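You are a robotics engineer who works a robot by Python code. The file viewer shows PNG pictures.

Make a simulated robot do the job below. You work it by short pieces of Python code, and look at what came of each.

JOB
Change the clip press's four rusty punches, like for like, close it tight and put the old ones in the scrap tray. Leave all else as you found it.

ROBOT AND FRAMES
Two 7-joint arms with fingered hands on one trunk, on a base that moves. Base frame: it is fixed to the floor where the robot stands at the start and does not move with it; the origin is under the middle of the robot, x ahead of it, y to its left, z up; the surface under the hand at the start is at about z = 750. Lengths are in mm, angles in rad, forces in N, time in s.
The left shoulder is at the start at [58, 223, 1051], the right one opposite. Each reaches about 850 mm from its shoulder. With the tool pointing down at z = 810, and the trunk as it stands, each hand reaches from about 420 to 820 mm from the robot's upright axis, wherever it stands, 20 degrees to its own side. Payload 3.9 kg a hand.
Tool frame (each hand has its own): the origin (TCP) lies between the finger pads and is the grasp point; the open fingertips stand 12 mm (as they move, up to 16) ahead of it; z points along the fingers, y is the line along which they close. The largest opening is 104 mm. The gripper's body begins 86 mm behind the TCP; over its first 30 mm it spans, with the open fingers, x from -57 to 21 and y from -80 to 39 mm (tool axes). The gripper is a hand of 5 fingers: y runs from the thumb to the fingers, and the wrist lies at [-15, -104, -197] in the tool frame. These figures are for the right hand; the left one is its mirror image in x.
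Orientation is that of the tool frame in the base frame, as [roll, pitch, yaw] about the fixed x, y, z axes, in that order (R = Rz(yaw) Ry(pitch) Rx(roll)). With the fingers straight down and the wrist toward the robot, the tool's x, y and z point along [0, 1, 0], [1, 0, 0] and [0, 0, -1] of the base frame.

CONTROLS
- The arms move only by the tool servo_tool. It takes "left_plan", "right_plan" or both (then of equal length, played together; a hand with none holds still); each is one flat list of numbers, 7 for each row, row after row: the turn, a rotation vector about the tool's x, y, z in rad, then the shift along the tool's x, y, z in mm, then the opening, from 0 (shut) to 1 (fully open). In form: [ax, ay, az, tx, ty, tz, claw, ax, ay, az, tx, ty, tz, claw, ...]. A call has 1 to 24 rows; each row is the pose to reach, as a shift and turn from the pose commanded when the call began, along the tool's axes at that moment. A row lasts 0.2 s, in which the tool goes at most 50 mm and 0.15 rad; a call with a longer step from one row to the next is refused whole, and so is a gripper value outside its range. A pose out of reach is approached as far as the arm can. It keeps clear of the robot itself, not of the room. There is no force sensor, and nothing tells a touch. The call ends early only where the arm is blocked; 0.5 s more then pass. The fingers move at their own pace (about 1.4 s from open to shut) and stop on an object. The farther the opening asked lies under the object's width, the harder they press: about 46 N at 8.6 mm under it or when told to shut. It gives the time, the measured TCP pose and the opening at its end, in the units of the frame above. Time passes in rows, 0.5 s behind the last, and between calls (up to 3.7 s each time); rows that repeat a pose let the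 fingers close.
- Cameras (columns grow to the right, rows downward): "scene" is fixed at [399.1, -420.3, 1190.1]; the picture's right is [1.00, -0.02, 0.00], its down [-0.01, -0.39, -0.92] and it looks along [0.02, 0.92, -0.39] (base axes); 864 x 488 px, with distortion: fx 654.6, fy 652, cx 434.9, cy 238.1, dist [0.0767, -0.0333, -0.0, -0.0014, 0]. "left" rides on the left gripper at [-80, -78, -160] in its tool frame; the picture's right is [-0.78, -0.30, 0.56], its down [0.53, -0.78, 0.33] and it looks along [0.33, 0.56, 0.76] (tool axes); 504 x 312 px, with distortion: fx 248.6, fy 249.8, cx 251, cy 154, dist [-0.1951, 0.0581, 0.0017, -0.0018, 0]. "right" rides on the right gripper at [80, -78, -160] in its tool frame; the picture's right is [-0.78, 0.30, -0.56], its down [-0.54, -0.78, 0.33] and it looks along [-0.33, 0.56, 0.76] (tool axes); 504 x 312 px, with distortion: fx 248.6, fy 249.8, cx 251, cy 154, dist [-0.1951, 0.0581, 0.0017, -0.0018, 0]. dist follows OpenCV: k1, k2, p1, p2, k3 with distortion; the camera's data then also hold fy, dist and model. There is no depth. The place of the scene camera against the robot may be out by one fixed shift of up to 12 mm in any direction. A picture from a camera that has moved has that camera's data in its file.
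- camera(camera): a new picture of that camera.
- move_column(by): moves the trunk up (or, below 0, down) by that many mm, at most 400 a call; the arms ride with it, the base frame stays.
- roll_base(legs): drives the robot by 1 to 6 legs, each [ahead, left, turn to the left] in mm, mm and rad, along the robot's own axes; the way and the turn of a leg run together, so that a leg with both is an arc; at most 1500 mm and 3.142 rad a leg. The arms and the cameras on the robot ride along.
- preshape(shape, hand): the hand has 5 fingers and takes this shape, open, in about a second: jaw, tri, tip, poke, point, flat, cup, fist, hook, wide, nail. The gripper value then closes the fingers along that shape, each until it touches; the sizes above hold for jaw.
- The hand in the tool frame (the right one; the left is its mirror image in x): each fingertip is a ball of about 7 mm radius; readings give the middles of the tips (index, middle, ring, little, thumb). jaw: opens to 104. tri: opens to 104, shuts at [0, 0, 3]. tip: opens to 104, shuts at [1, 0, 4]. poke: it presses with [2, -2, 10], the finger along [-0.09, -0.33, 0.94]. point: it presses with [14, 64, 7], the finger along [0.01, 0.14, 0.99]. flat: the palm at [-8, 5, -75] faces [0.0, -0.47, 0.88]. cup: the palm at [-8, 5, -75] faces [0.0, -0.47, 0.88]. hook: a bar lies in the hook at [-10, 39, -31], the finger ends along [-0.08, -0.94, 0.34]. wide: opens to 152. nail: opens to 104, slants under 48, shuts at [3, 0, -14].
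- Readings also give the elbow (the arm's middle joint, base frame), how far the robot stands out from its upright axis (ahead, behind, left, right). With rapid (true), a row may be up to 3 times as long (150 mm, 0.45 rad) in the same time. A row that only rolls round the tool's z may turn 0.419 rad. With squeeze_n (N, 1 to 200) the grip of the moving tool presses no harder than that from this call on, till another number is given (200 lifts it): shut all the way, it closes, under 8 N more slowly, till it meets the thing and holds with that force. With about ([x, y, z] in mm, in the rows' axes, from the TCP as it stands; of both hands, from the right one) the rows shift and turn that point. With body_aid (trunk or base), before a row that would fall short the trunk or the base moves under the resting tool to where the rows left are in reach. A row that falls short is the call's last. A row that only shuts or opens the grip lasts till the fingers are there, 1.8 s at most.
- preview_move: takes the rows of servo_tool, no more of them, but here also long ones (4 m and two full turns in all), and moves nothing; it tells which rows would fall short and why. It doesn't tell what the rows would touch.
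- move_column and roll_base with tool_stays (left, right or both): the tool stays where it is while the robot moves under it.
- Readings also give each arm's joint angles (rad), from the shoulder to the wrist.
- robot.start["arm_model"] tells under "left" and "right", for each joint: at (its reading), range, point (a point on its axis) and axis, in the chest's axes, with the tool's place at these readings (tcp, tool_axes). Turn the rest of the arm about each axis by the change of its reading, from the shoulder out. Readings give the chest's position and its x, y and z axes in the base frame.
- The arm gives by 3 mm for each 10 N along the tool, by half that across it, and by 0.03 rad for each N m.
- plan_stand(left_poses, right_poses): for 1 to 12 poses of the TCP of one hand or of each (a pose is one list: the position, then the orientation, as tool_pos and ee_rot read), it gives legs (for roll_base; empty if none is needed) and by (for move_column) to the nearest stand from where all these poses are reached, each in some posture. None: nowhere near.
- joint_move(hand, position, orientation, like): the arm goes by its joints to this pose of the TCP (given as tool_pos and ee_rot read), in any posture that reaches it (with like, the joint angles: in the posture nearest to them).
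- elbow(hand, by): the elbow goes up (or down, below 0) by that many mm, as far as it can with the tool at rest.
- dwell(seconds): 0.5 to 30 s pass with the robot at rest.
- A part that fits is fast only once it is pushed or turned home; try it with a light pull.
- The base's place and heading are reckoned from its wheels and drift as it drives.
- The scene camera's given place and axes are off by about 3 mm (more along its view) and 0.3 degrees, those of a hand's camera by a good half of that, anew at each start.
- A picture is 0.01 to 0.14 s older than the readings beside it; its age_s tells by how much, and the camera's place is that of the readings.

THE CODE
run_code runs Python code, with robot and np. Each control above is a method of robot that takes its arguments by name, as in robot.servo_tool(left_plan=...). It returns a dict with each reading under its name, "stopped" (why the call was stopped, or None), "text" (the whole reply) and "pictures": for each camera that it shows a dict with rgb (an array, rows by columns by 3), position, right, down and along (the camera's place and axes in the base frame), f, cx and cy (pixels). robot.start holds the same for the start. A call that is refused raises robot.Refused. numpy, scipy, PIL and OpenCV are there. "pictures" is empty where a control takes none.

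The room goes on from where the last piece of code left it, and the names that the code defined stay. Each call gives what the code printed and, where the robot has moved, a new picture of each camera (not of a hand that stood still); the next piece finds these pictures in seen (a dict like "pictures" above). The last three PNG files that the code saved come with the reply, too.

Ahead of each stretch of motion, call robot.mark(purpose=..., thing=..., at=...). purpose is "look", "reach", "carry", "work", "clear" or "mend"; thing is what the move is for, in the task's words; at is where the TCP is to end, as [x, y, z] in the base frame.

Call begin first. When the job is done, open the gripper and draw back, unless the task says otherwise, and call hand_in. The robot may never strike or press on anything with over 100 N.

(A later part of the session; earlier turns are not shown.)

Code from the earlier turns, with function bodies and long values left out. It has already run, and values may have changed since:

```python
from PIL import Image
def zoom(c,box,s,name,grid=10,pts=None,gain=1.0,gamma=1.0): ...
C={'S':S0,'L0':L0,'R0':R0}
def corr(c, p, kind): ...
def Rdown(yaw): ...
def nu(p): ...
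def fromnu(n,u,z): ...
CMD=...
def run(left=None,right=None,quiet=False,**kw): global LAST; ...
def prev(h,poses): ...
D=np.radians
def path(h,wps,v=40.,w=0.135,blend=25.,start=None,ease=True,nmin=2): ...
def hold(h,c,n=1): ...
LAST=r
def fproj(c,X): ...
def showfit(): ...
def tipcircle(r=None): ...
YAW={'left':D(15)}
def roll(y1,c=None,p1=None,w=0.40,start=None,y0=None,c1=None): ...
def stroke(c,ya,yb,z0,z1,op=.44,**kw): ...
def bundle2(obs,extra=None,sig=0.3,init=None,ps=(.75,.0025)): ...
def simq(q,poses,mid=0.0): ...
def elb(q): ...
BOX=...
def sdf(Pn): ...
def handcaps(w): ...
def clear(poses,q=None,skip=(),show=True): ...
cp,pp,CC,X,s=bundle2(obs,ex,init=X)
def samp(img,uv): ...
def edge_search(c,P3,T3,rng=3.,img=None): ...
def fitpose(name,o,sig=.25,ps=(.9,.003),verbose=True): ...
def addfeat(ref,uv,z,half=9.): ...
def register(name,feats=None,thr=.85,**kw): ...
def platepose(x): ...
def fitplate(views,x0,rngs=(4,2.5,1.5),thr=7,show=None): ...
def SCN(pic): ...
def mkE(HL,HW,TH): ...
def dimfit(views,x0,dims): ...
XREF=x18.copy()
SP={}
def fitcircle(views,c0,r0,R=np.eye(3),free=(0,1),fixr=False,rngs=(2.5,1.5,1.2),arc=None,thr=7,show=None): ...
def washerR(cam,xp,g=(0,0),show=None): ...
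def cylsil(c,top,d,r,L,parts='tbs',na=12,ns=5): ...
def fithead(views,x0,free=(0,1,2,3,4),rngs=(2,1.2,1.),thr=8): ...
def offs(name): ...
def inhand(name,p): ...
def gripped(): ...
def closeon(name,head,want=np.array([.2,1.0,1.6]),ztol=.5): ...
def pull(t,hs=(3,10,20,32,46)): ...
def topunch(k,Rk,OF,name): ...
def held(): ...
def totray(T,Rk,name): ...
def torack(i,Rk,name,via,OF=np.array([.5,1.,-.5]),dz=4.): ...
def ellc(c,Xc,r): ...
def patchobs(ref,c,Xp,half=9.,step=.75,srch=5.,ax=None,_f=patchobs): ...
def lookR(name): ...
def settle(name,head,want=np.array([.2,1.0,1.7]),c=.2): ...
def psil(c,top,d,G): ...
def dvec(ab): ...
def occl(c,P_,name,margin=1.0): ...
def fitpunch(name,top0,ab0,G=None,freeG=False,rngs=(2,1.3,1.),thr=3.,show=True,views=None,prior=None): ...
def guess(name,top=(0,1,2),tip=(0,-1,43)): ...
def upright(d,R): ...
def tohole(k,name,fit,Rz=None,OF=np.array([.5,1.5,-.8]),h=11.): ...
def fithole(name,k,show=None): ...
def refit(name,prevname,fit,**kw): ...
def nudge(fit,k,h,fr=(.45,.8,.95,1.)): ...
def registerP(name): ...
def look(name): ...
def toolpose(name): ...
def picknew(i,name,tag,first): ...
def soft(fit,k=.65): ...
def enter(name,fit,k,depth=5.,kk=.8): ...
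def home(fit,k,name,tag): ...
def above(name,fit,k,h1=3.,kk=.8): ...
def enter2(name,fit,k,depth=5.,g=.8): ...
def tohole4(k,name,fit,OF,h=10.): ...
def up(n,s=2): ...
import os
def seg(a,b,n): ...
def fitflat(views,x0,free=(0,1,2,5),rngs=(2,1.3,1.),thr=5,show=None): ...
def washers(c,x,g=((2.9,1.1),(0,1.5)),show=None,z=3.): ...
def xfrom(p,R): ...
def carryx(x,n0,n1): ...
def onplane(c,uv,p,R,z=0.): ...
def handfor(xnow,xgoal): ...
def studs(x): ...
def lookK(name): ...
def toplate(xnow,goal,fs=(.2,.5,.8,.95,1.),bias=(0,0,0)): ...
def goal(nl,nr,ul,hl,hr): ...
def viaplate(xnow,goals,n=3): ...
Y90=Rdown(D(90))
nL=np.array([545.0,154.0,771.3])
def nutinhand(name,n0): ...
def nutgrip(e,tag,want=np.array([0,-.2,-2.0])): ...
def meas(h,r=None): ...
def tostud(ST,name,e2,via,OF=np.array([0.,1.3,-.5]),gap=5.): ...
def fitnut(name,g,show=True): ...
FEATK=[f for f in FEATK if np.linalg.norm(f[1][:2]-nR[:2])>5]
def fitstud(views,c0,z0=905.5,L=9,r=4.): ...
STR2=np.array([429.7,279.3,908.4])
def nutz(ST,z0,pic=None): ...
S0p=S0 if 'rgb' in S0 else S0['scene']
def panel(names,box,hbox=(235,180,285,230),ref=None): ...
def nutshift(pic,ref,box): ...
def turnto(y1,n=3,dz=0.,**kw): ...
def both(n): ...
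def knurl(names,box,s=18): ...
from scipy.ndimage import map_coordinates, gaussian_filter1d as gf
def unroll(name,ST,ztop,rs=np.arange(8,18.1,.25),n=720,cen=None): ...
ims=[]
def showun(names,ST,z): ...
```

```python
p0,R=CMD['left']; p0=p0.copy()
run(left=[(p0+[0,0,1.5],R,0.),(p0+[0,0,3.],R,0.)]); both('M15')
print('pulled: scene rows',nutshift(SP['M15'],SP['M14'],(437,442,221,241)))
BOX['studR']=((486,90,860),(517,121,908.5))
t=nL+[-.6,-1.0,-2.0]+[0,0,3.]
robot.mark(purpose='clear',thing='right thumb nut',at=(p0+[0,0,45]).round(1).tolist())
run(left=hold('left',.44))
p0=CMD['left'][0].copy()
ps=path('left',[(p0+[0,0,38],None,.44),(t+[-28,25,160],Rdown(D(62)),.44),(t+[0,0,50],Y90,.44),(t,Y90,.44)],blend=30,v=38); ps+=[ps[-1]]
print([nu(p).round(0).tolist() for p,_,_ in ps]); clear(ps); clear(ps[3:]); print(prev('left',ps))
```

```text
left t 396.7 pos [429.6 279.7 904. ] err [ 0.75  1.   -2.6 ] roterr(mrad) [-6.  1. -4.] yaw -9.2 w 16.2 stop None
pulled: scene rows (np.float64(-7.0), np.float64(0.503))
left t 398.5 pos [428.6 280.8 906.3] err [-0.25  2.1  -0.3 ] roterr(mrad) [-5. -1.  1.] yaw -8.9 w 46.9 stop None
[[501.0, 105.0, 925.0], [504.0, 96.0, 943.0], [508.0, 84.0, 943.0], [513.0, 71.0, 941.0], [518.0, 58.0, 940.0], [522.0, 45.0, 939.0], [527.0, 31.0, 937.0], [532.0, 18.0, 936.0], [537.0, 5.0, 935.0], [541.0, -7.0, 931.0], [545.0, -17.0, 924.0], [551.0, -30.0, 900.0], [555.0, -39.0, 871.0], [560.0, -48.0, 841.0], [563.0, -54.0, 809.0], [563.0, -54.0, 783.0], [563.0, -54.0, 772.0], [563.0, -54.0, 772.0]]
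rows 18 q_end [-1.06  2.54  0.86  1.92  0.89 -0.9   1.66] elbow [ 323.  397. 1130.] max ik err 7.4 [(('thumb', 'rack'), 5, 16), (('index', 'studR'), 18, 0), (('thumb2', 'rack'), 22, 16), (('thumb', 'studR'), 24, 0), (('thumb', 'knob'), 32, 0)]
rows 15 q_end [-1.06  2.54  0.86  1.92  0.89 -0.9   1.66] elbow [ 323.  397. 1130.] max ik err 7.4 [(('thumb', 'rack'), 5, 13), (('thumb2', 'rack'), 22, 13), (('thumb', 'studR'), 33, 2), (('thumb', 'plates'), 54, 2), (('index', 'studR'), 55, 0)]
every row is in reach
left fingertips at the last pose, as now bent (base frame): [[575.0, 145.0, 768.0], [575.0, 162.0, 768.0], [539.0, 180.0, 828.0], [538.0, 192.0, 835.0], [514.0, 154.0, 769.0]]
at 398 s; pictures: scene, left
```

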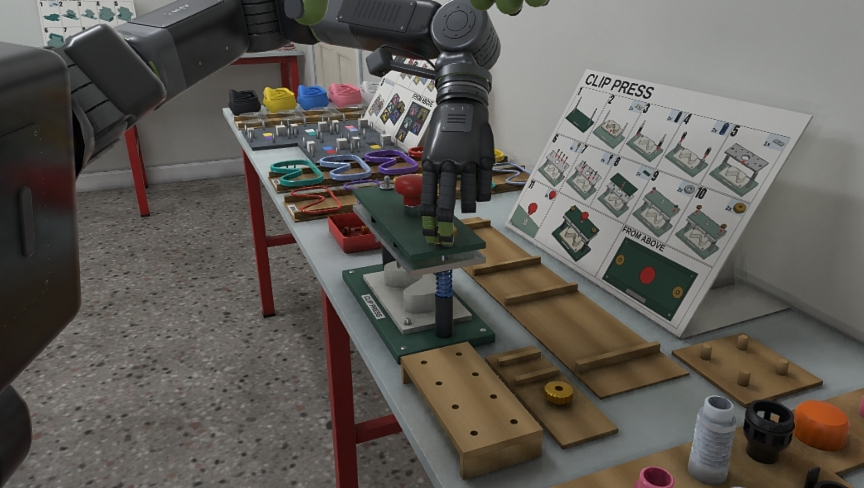

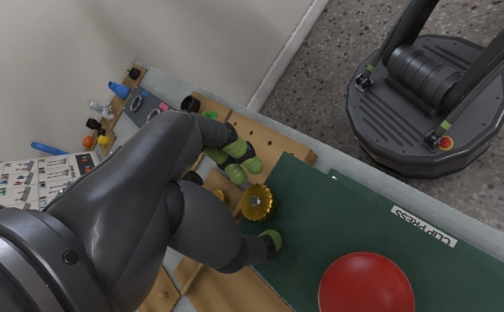

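```python
Y78=Rdown(D(78)); t=nL+[-.5,-.9,-2.0]+[0,0,3.]
robot.mark(purpose='reach',thing='left thumb nut',at=t.round(1).tolist())
ps=path('left',[(p0+[0,0,38],None,.44),(t+[-28,25,160],Rdown(D(50)),.40),(t+[0,0,55],Y78,.40),(t,Y78,.40)],blend=30,v=38); ps+=[ps[-1]]
clear(ps); print(prev('left',ps)[:60])
run(left=ps); both('P1'); CC['P1']=corr(C['P1'],cp['left'],0); e=nutinhand('P1',nL)
zoom(CC['P1'],(215,150,315,250),8,'b.png',gamma=.7)
print('right nut against start',nutshift(SP['P1'],S0p,(434,439,219,238)),nutshift(SP['P1'],S0p,(447,451,219,238)))
```

```text
rows 17 q_end [-0.99  2.54  0.75  1.91  0.9  -0.68  1.5 ] elbow [ 317.  399. 1147.] max ik err 8.5 [(('thumb', 'rack'), 10, 15), (('index', 'studR'), 17, 0), (('thumb', 'studR'), 24, 0), (('thumb2', 'rack'), 24, 15), (('thumb', 'knob'), 32, 0)]
every row is in reach
left fingertips at the last pose, as n
left t 402.5 pos [543.2 154.2 771.1] err [-1.3  1.1 -1.2] roterr(mrad) [ 2. -3. -4.] yaw 77.8 w 42.4 stop None
nut in tool [1.49 2.24 0.43] mad 0.23 48 tool-cmd [-1.73  1.57 -0.57]
right nut against start (np.float64(-6.46), np.float64(0.861)) (np.float64(-0.96), np.float64(0.978))
at 402 s; pictures: scene, left, b.png
```

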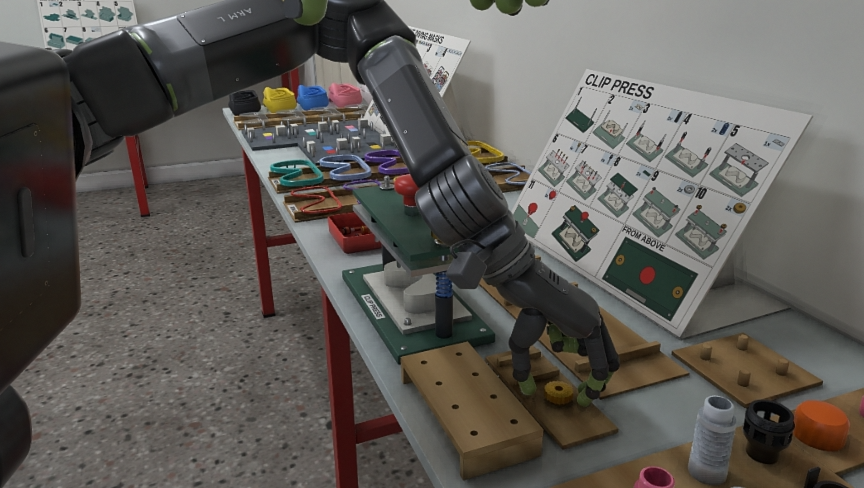

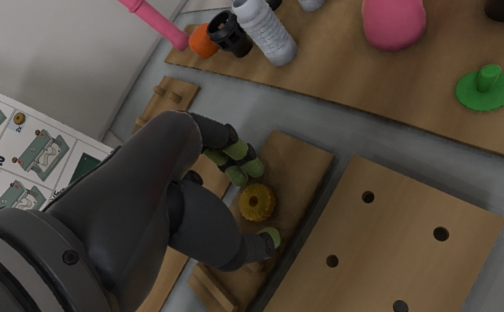

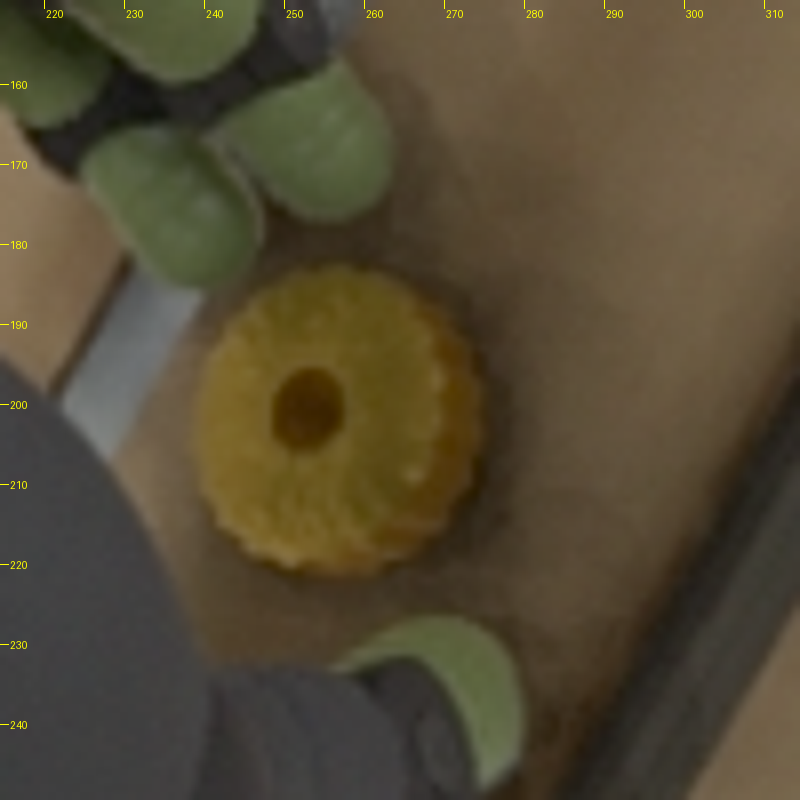

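```python
p0,R=CMD['left']; t=p0+R@((e-np.array([0,-.2,-2.0]))*[.8,.7,1])
run(left=[(p0+(t-p0)*f,R,.40) for f in(.45,.85,1.)]+[(t,R,0.)],squeeze_n=20); print(np.array(LAST['left_fingertips'])[[0,1,4]].tolist(),tipcircle()[:2])
both('P2'); CC['P2']=corr(C['P2'],cp['left'],0); e2=nutinhand('P2',nL)
zoom(CC['P2'],(215,150,315,250),8,'b.png',gamma=.7); zoom(SCN(SP['P2']),(525,365,595,415),14,'c.png',gamma=.7)
STL2=np.array([356.9,470.2,908.4]); Y100=Rdown(D(100))
p0=CMD['left'][0].copy(); tt=np.r_[STL2[:2],STL2[2]+15+5]-Y100@e2-np.array([0,1.5,-.5])
ps=path('left',[(p0+[0,0,50],None,0.),(fromnu(568,-15,905),None,0.),(fromnu(565,110,958),Y90,0.),(fromnu(548,250,962),Y100,0.),(tt+[0,0,28],Y100,0.),(tt+[0,0,6],None,0.),(tt,None,0.)],blend=40,v=38); ps+=[ps[-1]]*2
print([nu(p).round(0).tolist() for p,_,_ in ps]); clear(ps); print(prev('left',ps)[:60])
```

```text
left t 404.3 pos [546.1 154.3 768.7] err [-0.32  0.39 -1.17] roterr(mrad) [ 2. -3. -4.] yaw 77.8 w 21.9 stop None
[[-9.1, 15.5, 3.8], [9.2, 17.9, 4.3], [-0.2, -20.7, 2.7]] (array([ 2.36, -0.88]), np.float64(19.98631132507538))
nut in tool [ 0.1  -1.49 -2.56] mad 0.19 48 tool-cmd [-0.71 -0.93 -1.13]
[[565.0, -54.0, 788.0], [565.0, -51.0, 823.0], [566.0, -38.0, 855.0], [567.0, -21.0, 886.0], [567.0, 4.0, 911.0], [567.0, 35.0, 926.0], [566.0, 68.0, 940.0], [565.0, 101.0, 952.0], [562.0, 136.0, 958.0], [558.0, 171.0, 960.0], [553.0, 206.0, 961.0], [547.0, 240.0, 961.0], [531.0, 272.0, 959.0], [510.0, 300.0, 955.0], [503.0, 308.0, 937.0], [503.0, 308.0, 926.0], [503.0, 308.0, 926.0], [503.0, 308.0, 926.0]]
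rows 18 q_end [-0.03  1.09  0.87  2.21  1.2  -1.76  0.37] elbow [ 43. 521. 912.] max ik err 0.0 [(('index', 'studL'), 18, 15), (('thumb', 'studL'), 25, 15), (('thumb', 'rack'), 27, 0), (('thumb', 'knob'), 28, 10), (('index', 'plates'), 35, 15)]
every row is in reach
left fingertips at the last pose, as n
at 404 s; pictures: scene, left, b.png, c.png
```

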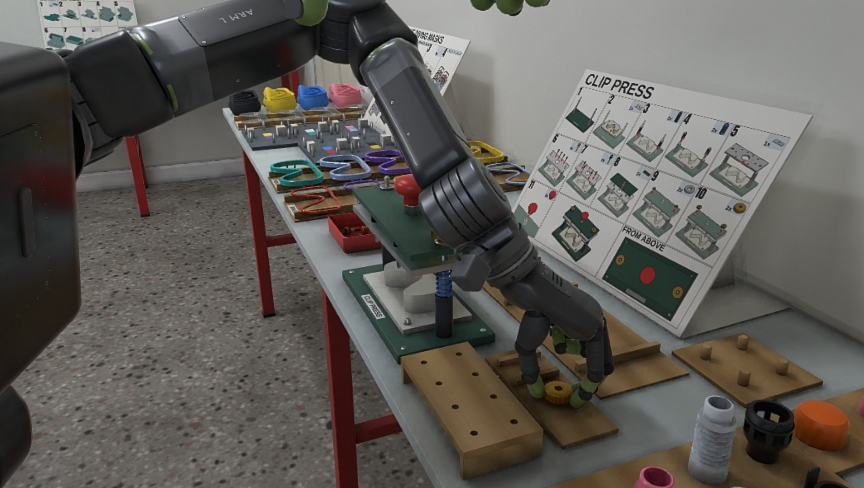

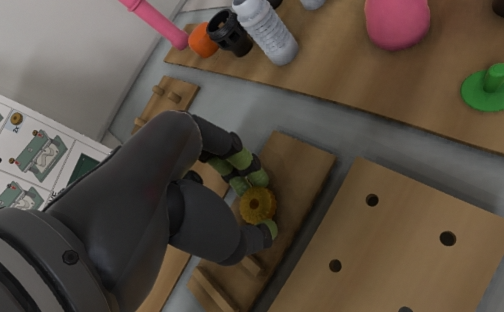

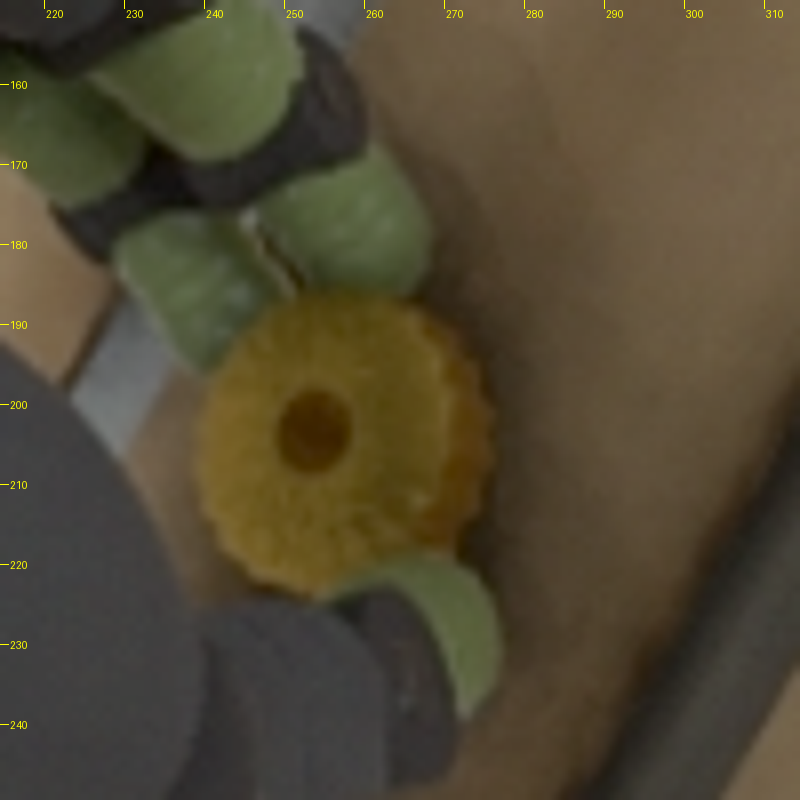

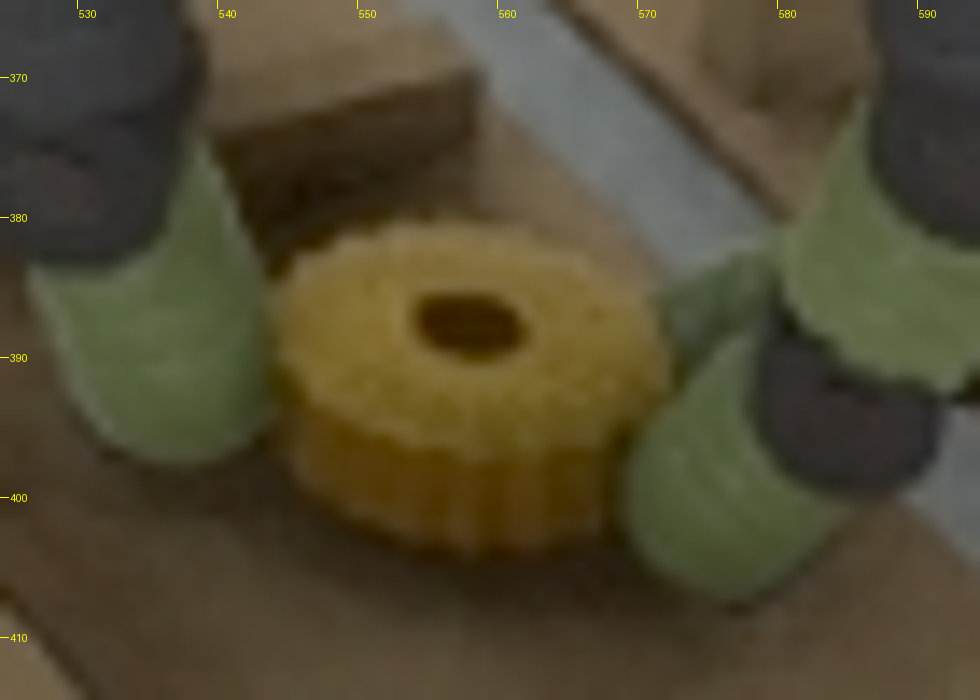

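```python
robot.mark(purpose='carry',thing='left thumb nut',at=(tt-[0,0,19]).round(1).tolist())
run(left=ps); print(np.array(LAST['left_fingertips'])[[0,1,4]].tolist(),LAST['left_joint angles'])
FEATK=[f for f in FEATK if np.linalg.norm(f[1][:2]-nL[:2])>5]
c,sc=lookK('P3'); tp,tR=toolpose('P3'); n3=fitnut('P3',tp+tR@e2); print('nut-stud',n3-STL2)
print('right nut against start',nutshift(SP['P3'],S0p,(434,439,219,238)),nutshift(SP['P3'],S0p,(447,451,219,238)))
print('washer here',fitcircle([c],np.r_[STL2[:2],890.2],11.,fixr=True,rngs=(2.5,1.2,.8)))
```

```text
left t 408.3 pos [357.5 470.6 926.4] err [-0.89  1.73  0.06] roterr(mrad) [-1. -1. -2.] yaw 99.9 w 19.6 stop None
[[-10.4, 16.3, 4.0], [7.8, 17.7, 3.0], [-0.8, -18.4, 2.5]] [-0.105, 1.114, 0.918, 2.208, 1.222, -1.721, 0.38]
P3 n 12 median px 0.20 max 0.70 tool [357.94 470.96 925.24]
  offset from command [-0.44  2.1  -1.1 ]
nut top [358.17 470.25 929.3 ] mad 0.18 73 in tool [-0.74  0.1  -4.06]
nut-stud [ 1.27  0.05 20.9 ]
right nut against start (np.float64(0.4), np.float64(0.996)) (np.float64(0.36), np.float64(0.999))
washer here (array([357.77, 470.73, 890.2 ,  11.  ]), np.float64(0.17382298291652762), 31)
at 408 s; pictures: scene, left, n.png
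```

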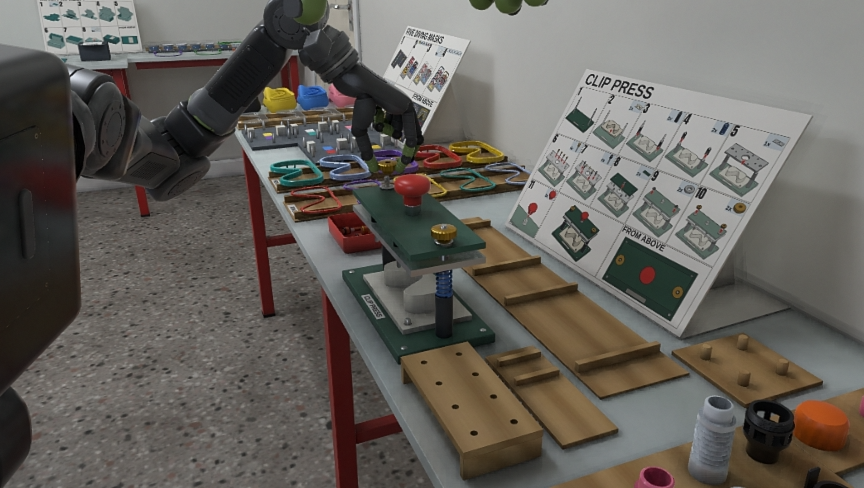

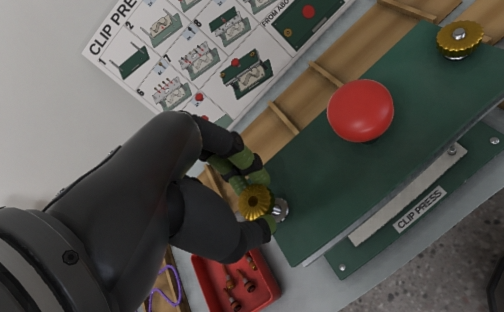

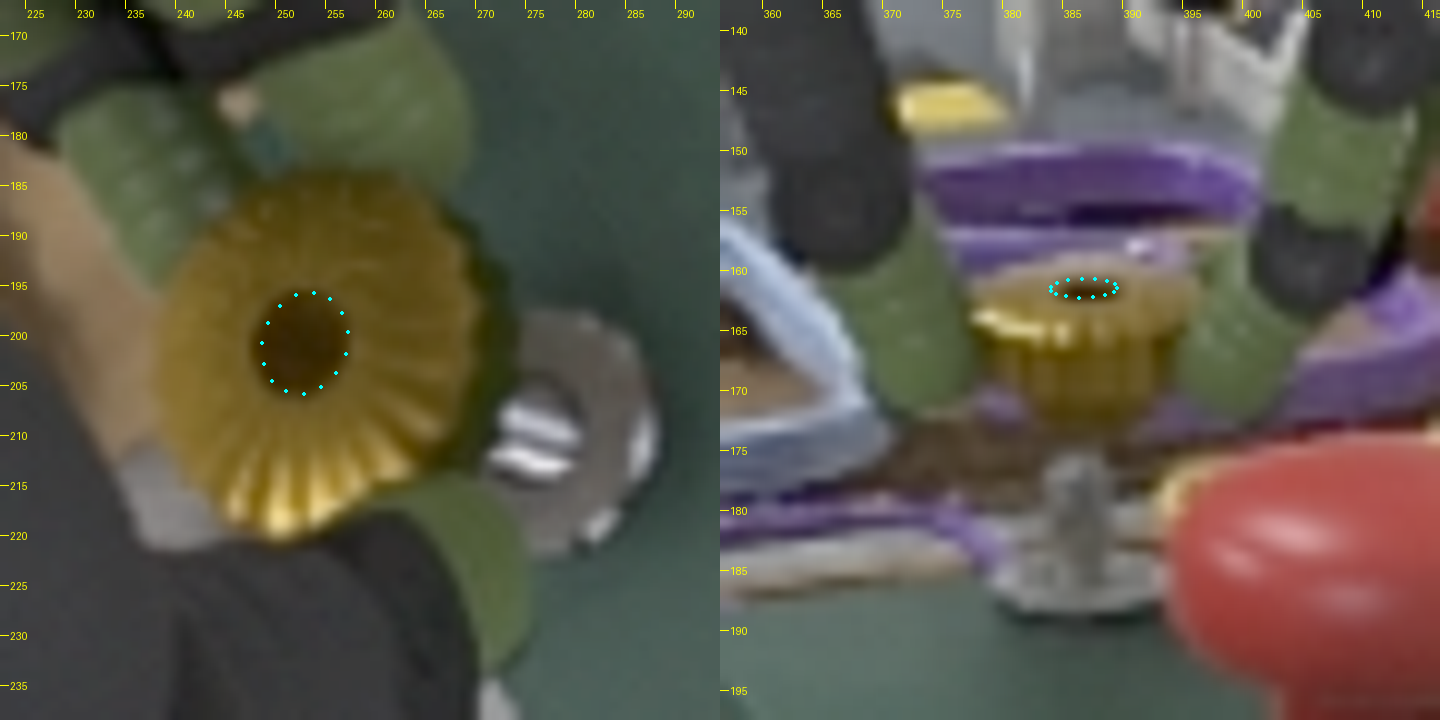

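```python
robot.mark(purpose='work',thing='left thumb nut',at=[357.,470.,903.])
p0,R=CMD['left']; p0=p0.copy(); d=np.array([-.9,.2,0])
run(left=[(p0+d*a+[0,0,-z],R,0.) for a,z in((.7,1.5),(1,3.5),(1,5.3),(1,7),(1,9),(1,11))])
c,sc=lookK('P5'); tp,tR=toolpose('P5'); n5=fitnut('P5',tp+tR@np.array([-.7,.1,-3.6])); print('nut-stud',n5-STL2)
if n5[2]<919.8:
    p0=CMD['left'][0].copy(); dz=n5[2]-909.6
    run(left=[(p0+[0,0,-dz*f],R,0.) for f in(.2,.5,.75,.92,1.)])
    c,sc=lookK('P6'); tp,tR=toolpose('P6'); n6=fitnut('P6',tp+tR@np.array([-.7,.1,-3.6])); print('nut-stud',n6-STL2, CMD['left'][0])
```

```text
left t 409.9 pos [356.9 470.7 915.4] err [-0.59  1.63  0.06] roterr(mrad) [-1. -3. -2.] yaw 99.9 w 19.5 stop None
P5 n 11 median px 0.12 max 0.86 tool [356.45 470.87 914.3 ]
  offset from command [-1.03  1.81 -1.04]
nut top [356.84 470.21 917.99] mad 0.20 76 in tool [-0.73  0.28 -3.69]
nut-stud [-0.06  0.01  9.59]
left t 411.1 pos [356.7 468.8 908.9] err [-0.79 -0.27  1.95] roterr(mrad) [-1. -3. -4.] yaw 99.8 w 19.0 stop None
P6 n 11 median px 0.11 max 0.68 tool [356.32 469.85 907.24]
  offset from command [-1.17  0.79  0.3 ]
nut top [356.37 469.31 911.02] mad 0.20 76 in tool [-0.54 -0.04 -3.78]
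nut-stud [-0.53 -0.89  2.62] [357.49 469.07 906.95]
at 411 s; pictures: scene, left, n.png
```

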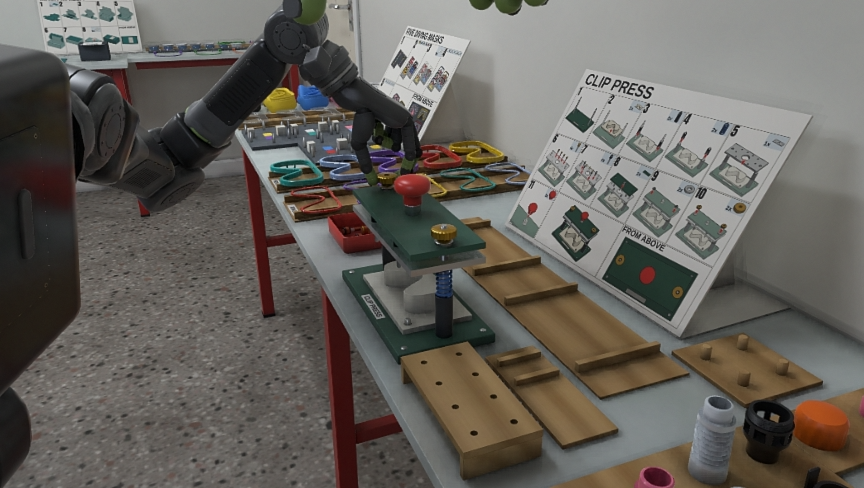

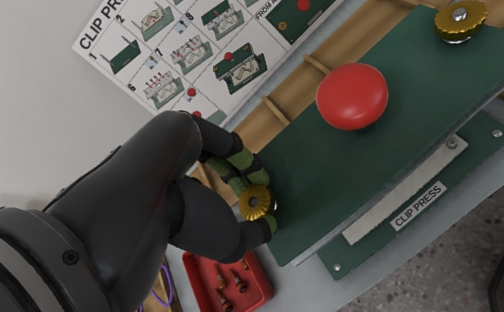

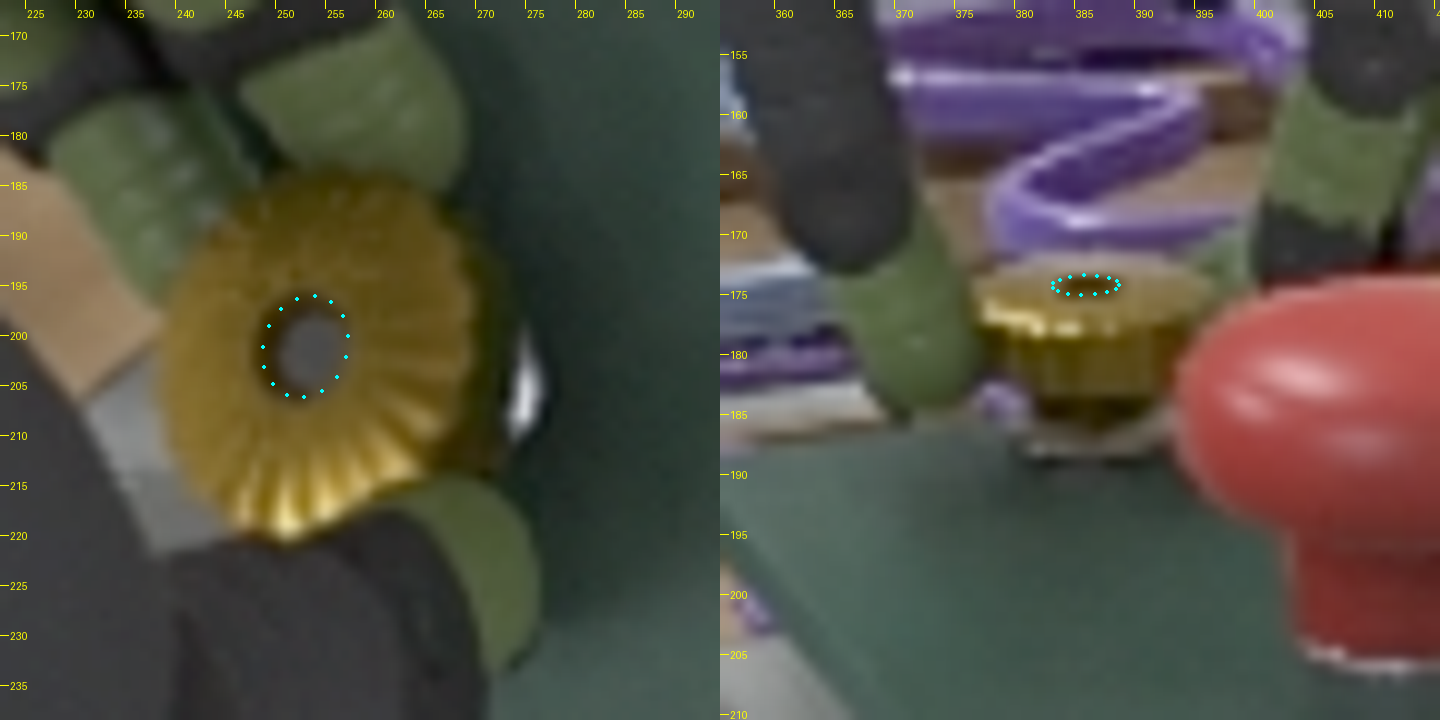

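```python
cL2=np.array([357.1,469.8]); YAW['left']=D(100)
run(left=roll(D(5),0.,p1=np.r_[cL2,906.5]))
y_=YAW['left']; tst=roll(D(235),.44,p1=np.r_[cL2,908.8]); YAW['left']=y_; print(prev('left',tst)[:200]); clear(tst,skip=('studL',))
z=908.9
for i in range(2):
    r=stroke(cL2,235,5,z,z-1.05,squeeze_n=20); z-=.8; both('P7_%d'%i)
panel(['P6','P7_0','P7_1'],(362,155,412,205))
```

```text
left t 412.6 pos [357.3 470.3 907.8] err [0.2 0.5 1.3] roterr(mrad) [-2. -0.  1.] yaw 5.0 w 19.3 stop None
every row is in reach
left fingertips at the last pose, as now bent (base frame): [[350.0, 489.0, 904.0], [337.0, 474.0, 905.0], [347.0, 448.0, 973.0], [341.0, 438.0, 978.0], [371.0, 460.0, 905.0]]
rows 12 q_end [-0.44  2.04  0.5   1.82  1.81 -1.98  2.97] elbow [ 160.  511. 1170.] max ik err 1.9 [(('index', 'plates'), 16, 0), (('thumb', 'plates'), 22, 3), (('index2', 'knob'), 24, 1), (('mid', 'knob'), 24, 0), (('thumb2', 'knob'), 24, 8)]
left t 421.2 pos [356.1 469.4 906.2] err [-1.   -0.4  -1.65] roterr(mrad) [-2. -5. -1.] yaw 4.9 w 19.4 stop None
[[-10.4, 16.3, 4.0], [8.1, 16.7, 4.0], [25.1, -3.8, -66.3], [37.0, -4.8, -70.7], [0.1, -18.6, 3.3]] (array([-0.8 ,  0.16]), np.float64(18.78115140746537), array([355.34, 469.16, 902.43]))
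left t 430.5 pos [356.5 470.6 907.3] err [-0.6   0.8   0.25] roterr(mrad) [ 1. -3. -6.] yaw 4.6 w 20.6 stop None
[[-9.6, 16.4, 4.5], [9.5, 17.2, 2.8], [25.1, -3.8, -66.3], [37.9, -5.6, -69.9], [1.8, -18.9, 1.7]] (array([0.64, 0.22]), np.float64(19.15253000956844), array([357.17, 470.44, 904.3 ]))
at 431 s; pictures: scene, left, n.png
```

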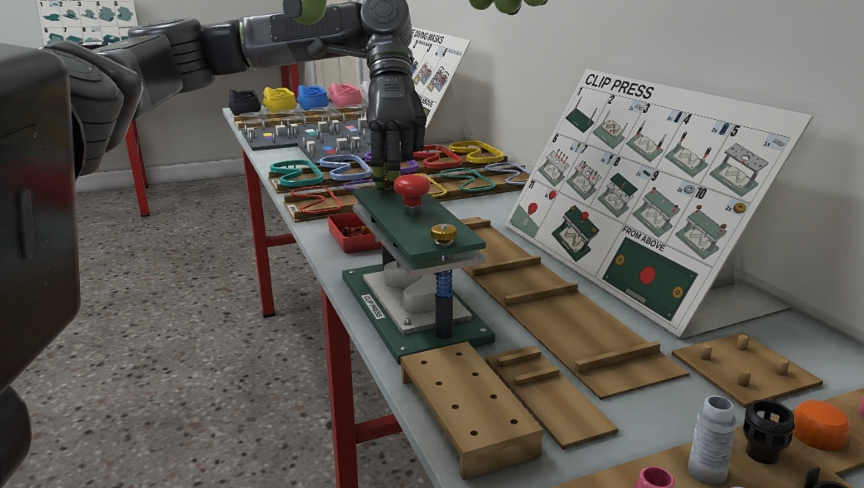

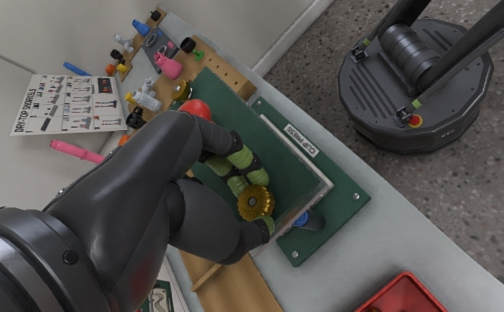

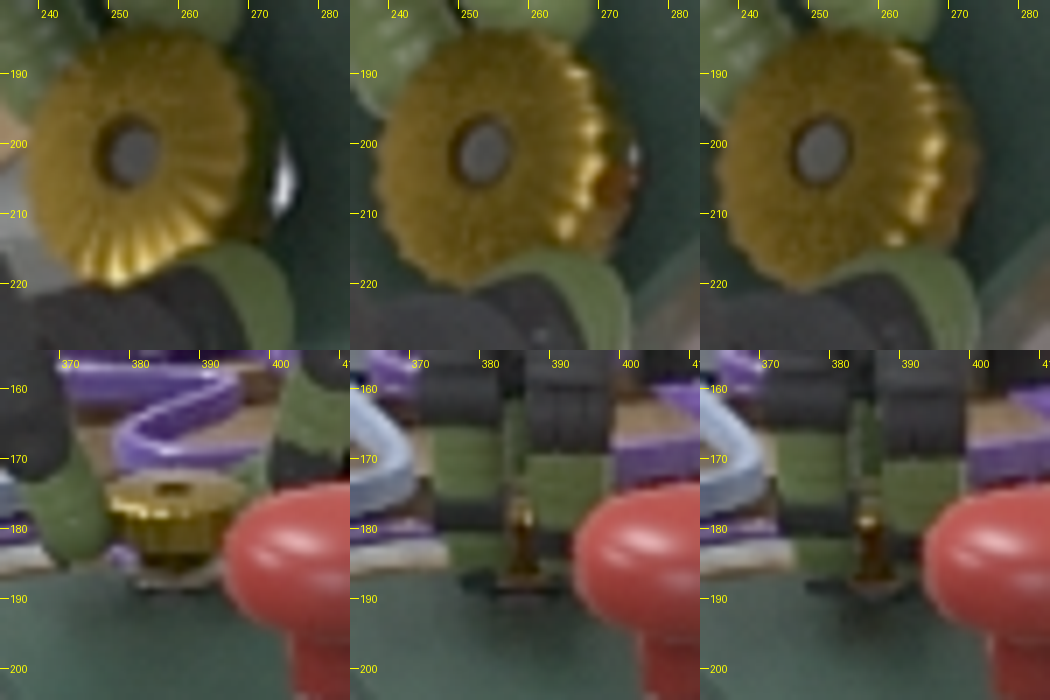

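```python
def platetilt(pic):
    return fitflat([(SCN(pic),[seg([46.9,-113,0],[46.9,-10,0],22),seg([43,-117.9,0],[20,-117.9,0],6),seg([-20,-117.9,0],[-43,-117.9,0],6),seg([-43,117.9,0],[-28,117.9,0],6),seg([-46.9,113,0],[-46.9,-113,0],36)])],XREF,free=(2,3,4),rngs=(2,1.2,1.))
for n in ['S0','M2','P3','P7_1']: print(n,end=' '); platetilt(SP[n])
for i in range(3):
    r=stroke(cL2,235,5,z,z-1.05,squeeze_n=22); z-=.8; both('P8_%d'%i); platetilt(SP['P8_%d'%i])
panel(['P7_1','P8_0','P8_1','P8_2'],(362,155,412,205)); print(z)
```

```text
S0 plate [0.43 0.61 0.15] [-0.1  0.  -0.5] n 72 mad 0.08
M2 plate [0.43 0.61 0.46] [ 1.5  1.3 -0.5] n 74 mad 0.14
P3 plate [0.43 0.61 1.79] [21.6  1.  -0.5] n 65 mad 0.11
P7_1 plate [0.43 0.61 1.73] [20.4  2.2 -0.5] n 73 mad 0.11
left t 440.1 pos [354.3 470.  905.7] err [-2.8   0.2  -0.55] roterr(mrad) [-7. -7. -2.] yaw 4.9 w 19.3 stop None
[[-9.4, 15.3, 3.9], [7.7, 17.9, 4.0], [25.0, -5.1, -66.0], [36.1, -5.6, -71.0], [-0.4, -18.9, 2.9]] (array([ 1.68, -0.07]), np.float64(18.947665908851793), array([356.  , 470.18, 902.11]))
plate [0.43 0.61 1.42] [17.2  1.6 -0.5] n 73 mad 0.11
left t 449.4 pos [357.1 471.4 903.9] err [ 0.    1.6  -1.55] roterr(mrad) [-1. -9. -6.] yaw 4.6 w 19.9 stop None
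[[-8.9, 15.1, 3.7], [9.1, 15.6, 3.8], [25.1, -4.3, -66.4], [37.3, -6.2, -70.9], [-0.4, -19.5, 1.9]] (array([ 0.55, -0.92]), np.float64(18.602324340404387), array([357.6 , 472.36, 900.77]))
plate [0.43 0.61 1.16] [13.8  1.  -0.5] n 75 mad 0.12
left t 459.6 pos [354.9 469.2 903.9] err [-2.2  -0.6  -0.75] roterr(mrad) [-7. -4. -0.] yaw 5.0 w 20.2 stop None
[[-8.6, 15.1, 4.1], [9.5, 17.4, 4.1], [24.9, -3.8, -64.8], [36.9, -4.1, -71.0], [-1.6, -17.7, 2.5]] (array([2.47, 0.32]), np.float64(18.47157820280261), array([357.41, 469.07, 900.34]))
plate [0.43 0.61 0.78] [ 9.2  0.9 -0.5] n 71 mad 0.11
904.9000000000002
at 460 s; pictures: scene, n.png
```

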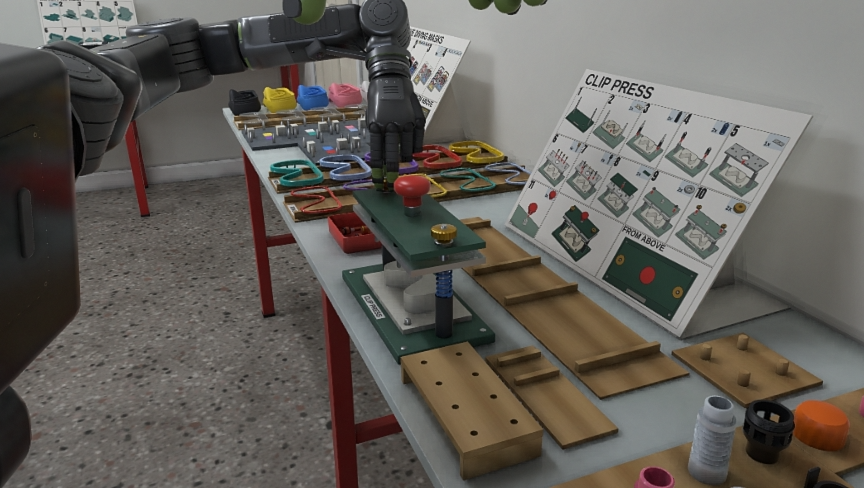

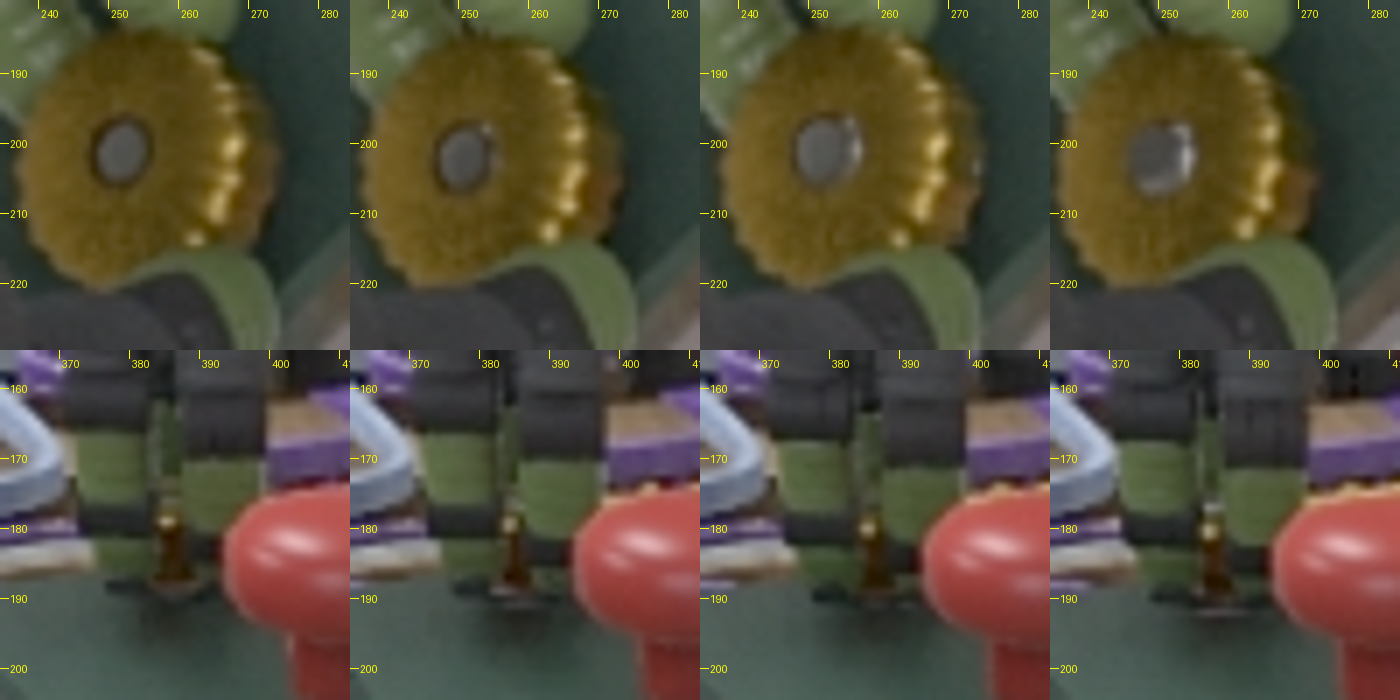

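```python
r=stroke(cL2,235,5,904.9,903.9,squeeze_n=25); both('P9'); platetilt(SP['P9'])
r=stroke(cL2,235,100,904.0,903.4,squeeze_n=30); both('P10'); platetilt(SP['P10'])
for n in ['P6','P10']: print(n,nutshift(SP[n],S0p,(378,382,172,186)),nutshift(SP[n],S0p,(388,392,172,186)))
print('right nut against start',nutshift(SP['P10'],S0p,(434,439,219,238)),nutshift(SP['P10'],S0p,(447,451,219,238)))
panel(['P8_2','P9','P10','S0'],(362,155,412,205))
```

```text
left t 468.4 pos [357.1 469.3 902.7] err [ 0.  -0.5 -1.2] roterr(mrad) [-4. -4.  3.] yaw 5.2 w 19.2 stop None
[[-10.2, 16.2, 4.3], [9.4, 16.1, 4.2], [25.3, -3.8, -66.0], [37.2, -6.3, -70.8], [-2.0, -19.1, 1.9]] (array([-0.48, -0.15]), np.float64(19.015363366390876), array([356.62, 469.39, 899.23]))
plate [0.43 0.61 0.43] [ 5.4  0.8 -0.5] n 73 mad 0.10
left t 476.3 pos [365.2 465.1 903.1] err [ 8.1 -4.7 -0.3] roterr(mrad) [ -4. -15. -19.] yaw 98.9 w 7.3 stop None
[[-12.0, 8.5, 3.0], [10.1, 11.4, 4.1], [25.3, -3.8, -66.0], [36.9, -5.3, -70.0], [-13.9, 5.2, -4.1]] (array([ 0.47, -0.88]), np.float64(15.602871534129964), array([364.28, 465.43, 902.08]))
plate [0.43 0.61 0.33] [ 3.9  0.9 -0.5] n 70 mad 0.12
P6 (np.float64(-3.82), np.float64(0.924)) (np.float64(-4.24), np.float64(0.911))
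P10 (np.float64(0.04), np.float64(0.961)) (np.float64(0.12), np.float64(0.967))
right nut against start (np.float64(0.38), np.float64(0.994)) (np.float64(0.32), np.float64(0.999))
at 476 s; pictures: scene, left, n.png
```

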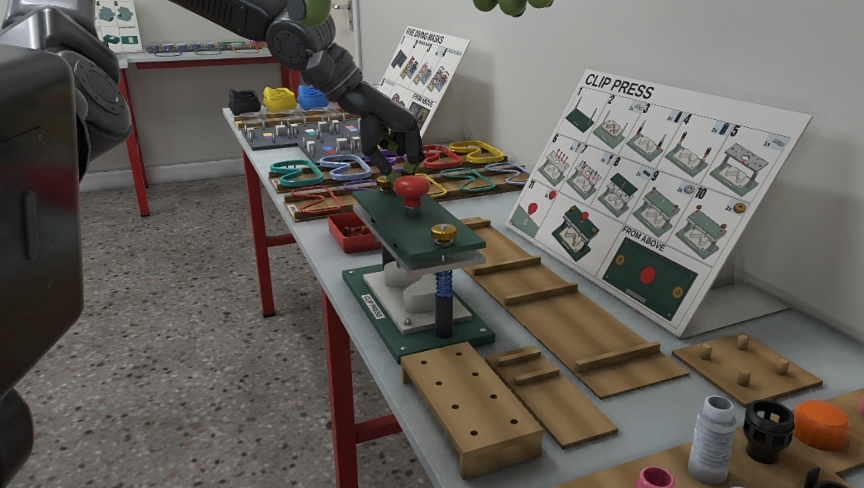

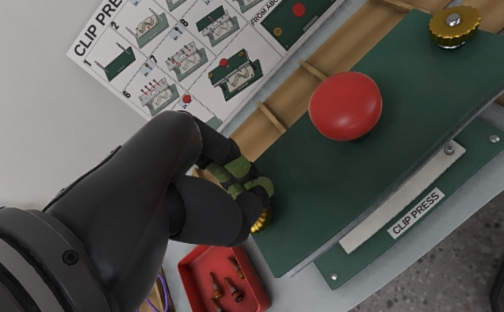

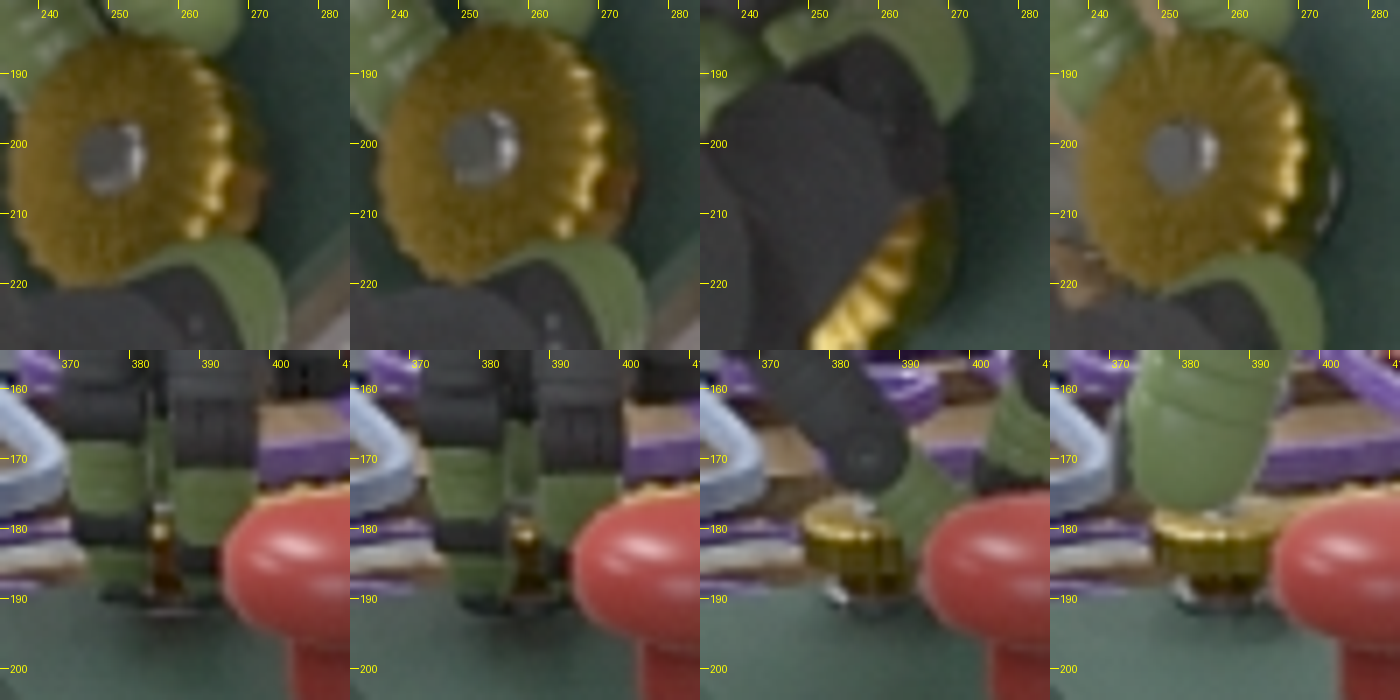

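```python
p0,R=CMD['left']; p0=p0.copy()
robot.mark(purpose='mend',thing='left thumb nut',at=(p0+[0,0,14]).round(1).tolist())
run(left=[(p0+[0,0,z],R,c_) for z,c_ in((2,.44),(6,.44),(10,.44),(13,.44),(14,.44),(14,.44))]); print(np.array(LAST['left_fingertips'])[[0,1,4]].tolist())
both('P11'); platetilt(SP['P11'])
print('left nut against start',nutshift(SP['P11'],S0p,(378,382,178,190)),nutshift(SP['P11'],S0p,(386,390,179,190)))
print('right nut against start',nutshift(SP['P11'],S0p,(434,439,219,238)),nutshift(SP['P11'],S0p,(447,451,219,238)))
panel(['P10','P11','S0'],(362,155,412,205))
```

```text
left t 477.9 pos [356.2 472.3 916.7] err [-0.9  2.5 -0.7] roterr(mrad) [-3.  2. -0.] yaw 100.0 w 47.9 stop None
[[-8.6, 30.8, 4.5], [8.2, 31.4, 3.0], [-0.3, -31.6, 2.0]]
plate [0.43 0.61 0.15] [ 2.2 -0.5 -0.5] n 65 mad 0.08
left nut against start (np.float64(-0.08), np.float64(0.997)) (np.float64(-0.18), np.float64(0.97))
right nut against start (np.float64(0.38), np.float64(0.994)) (np.float64(0.32), np.float64(0.999))
at 478 s; pictures: scene, left, n.png
```

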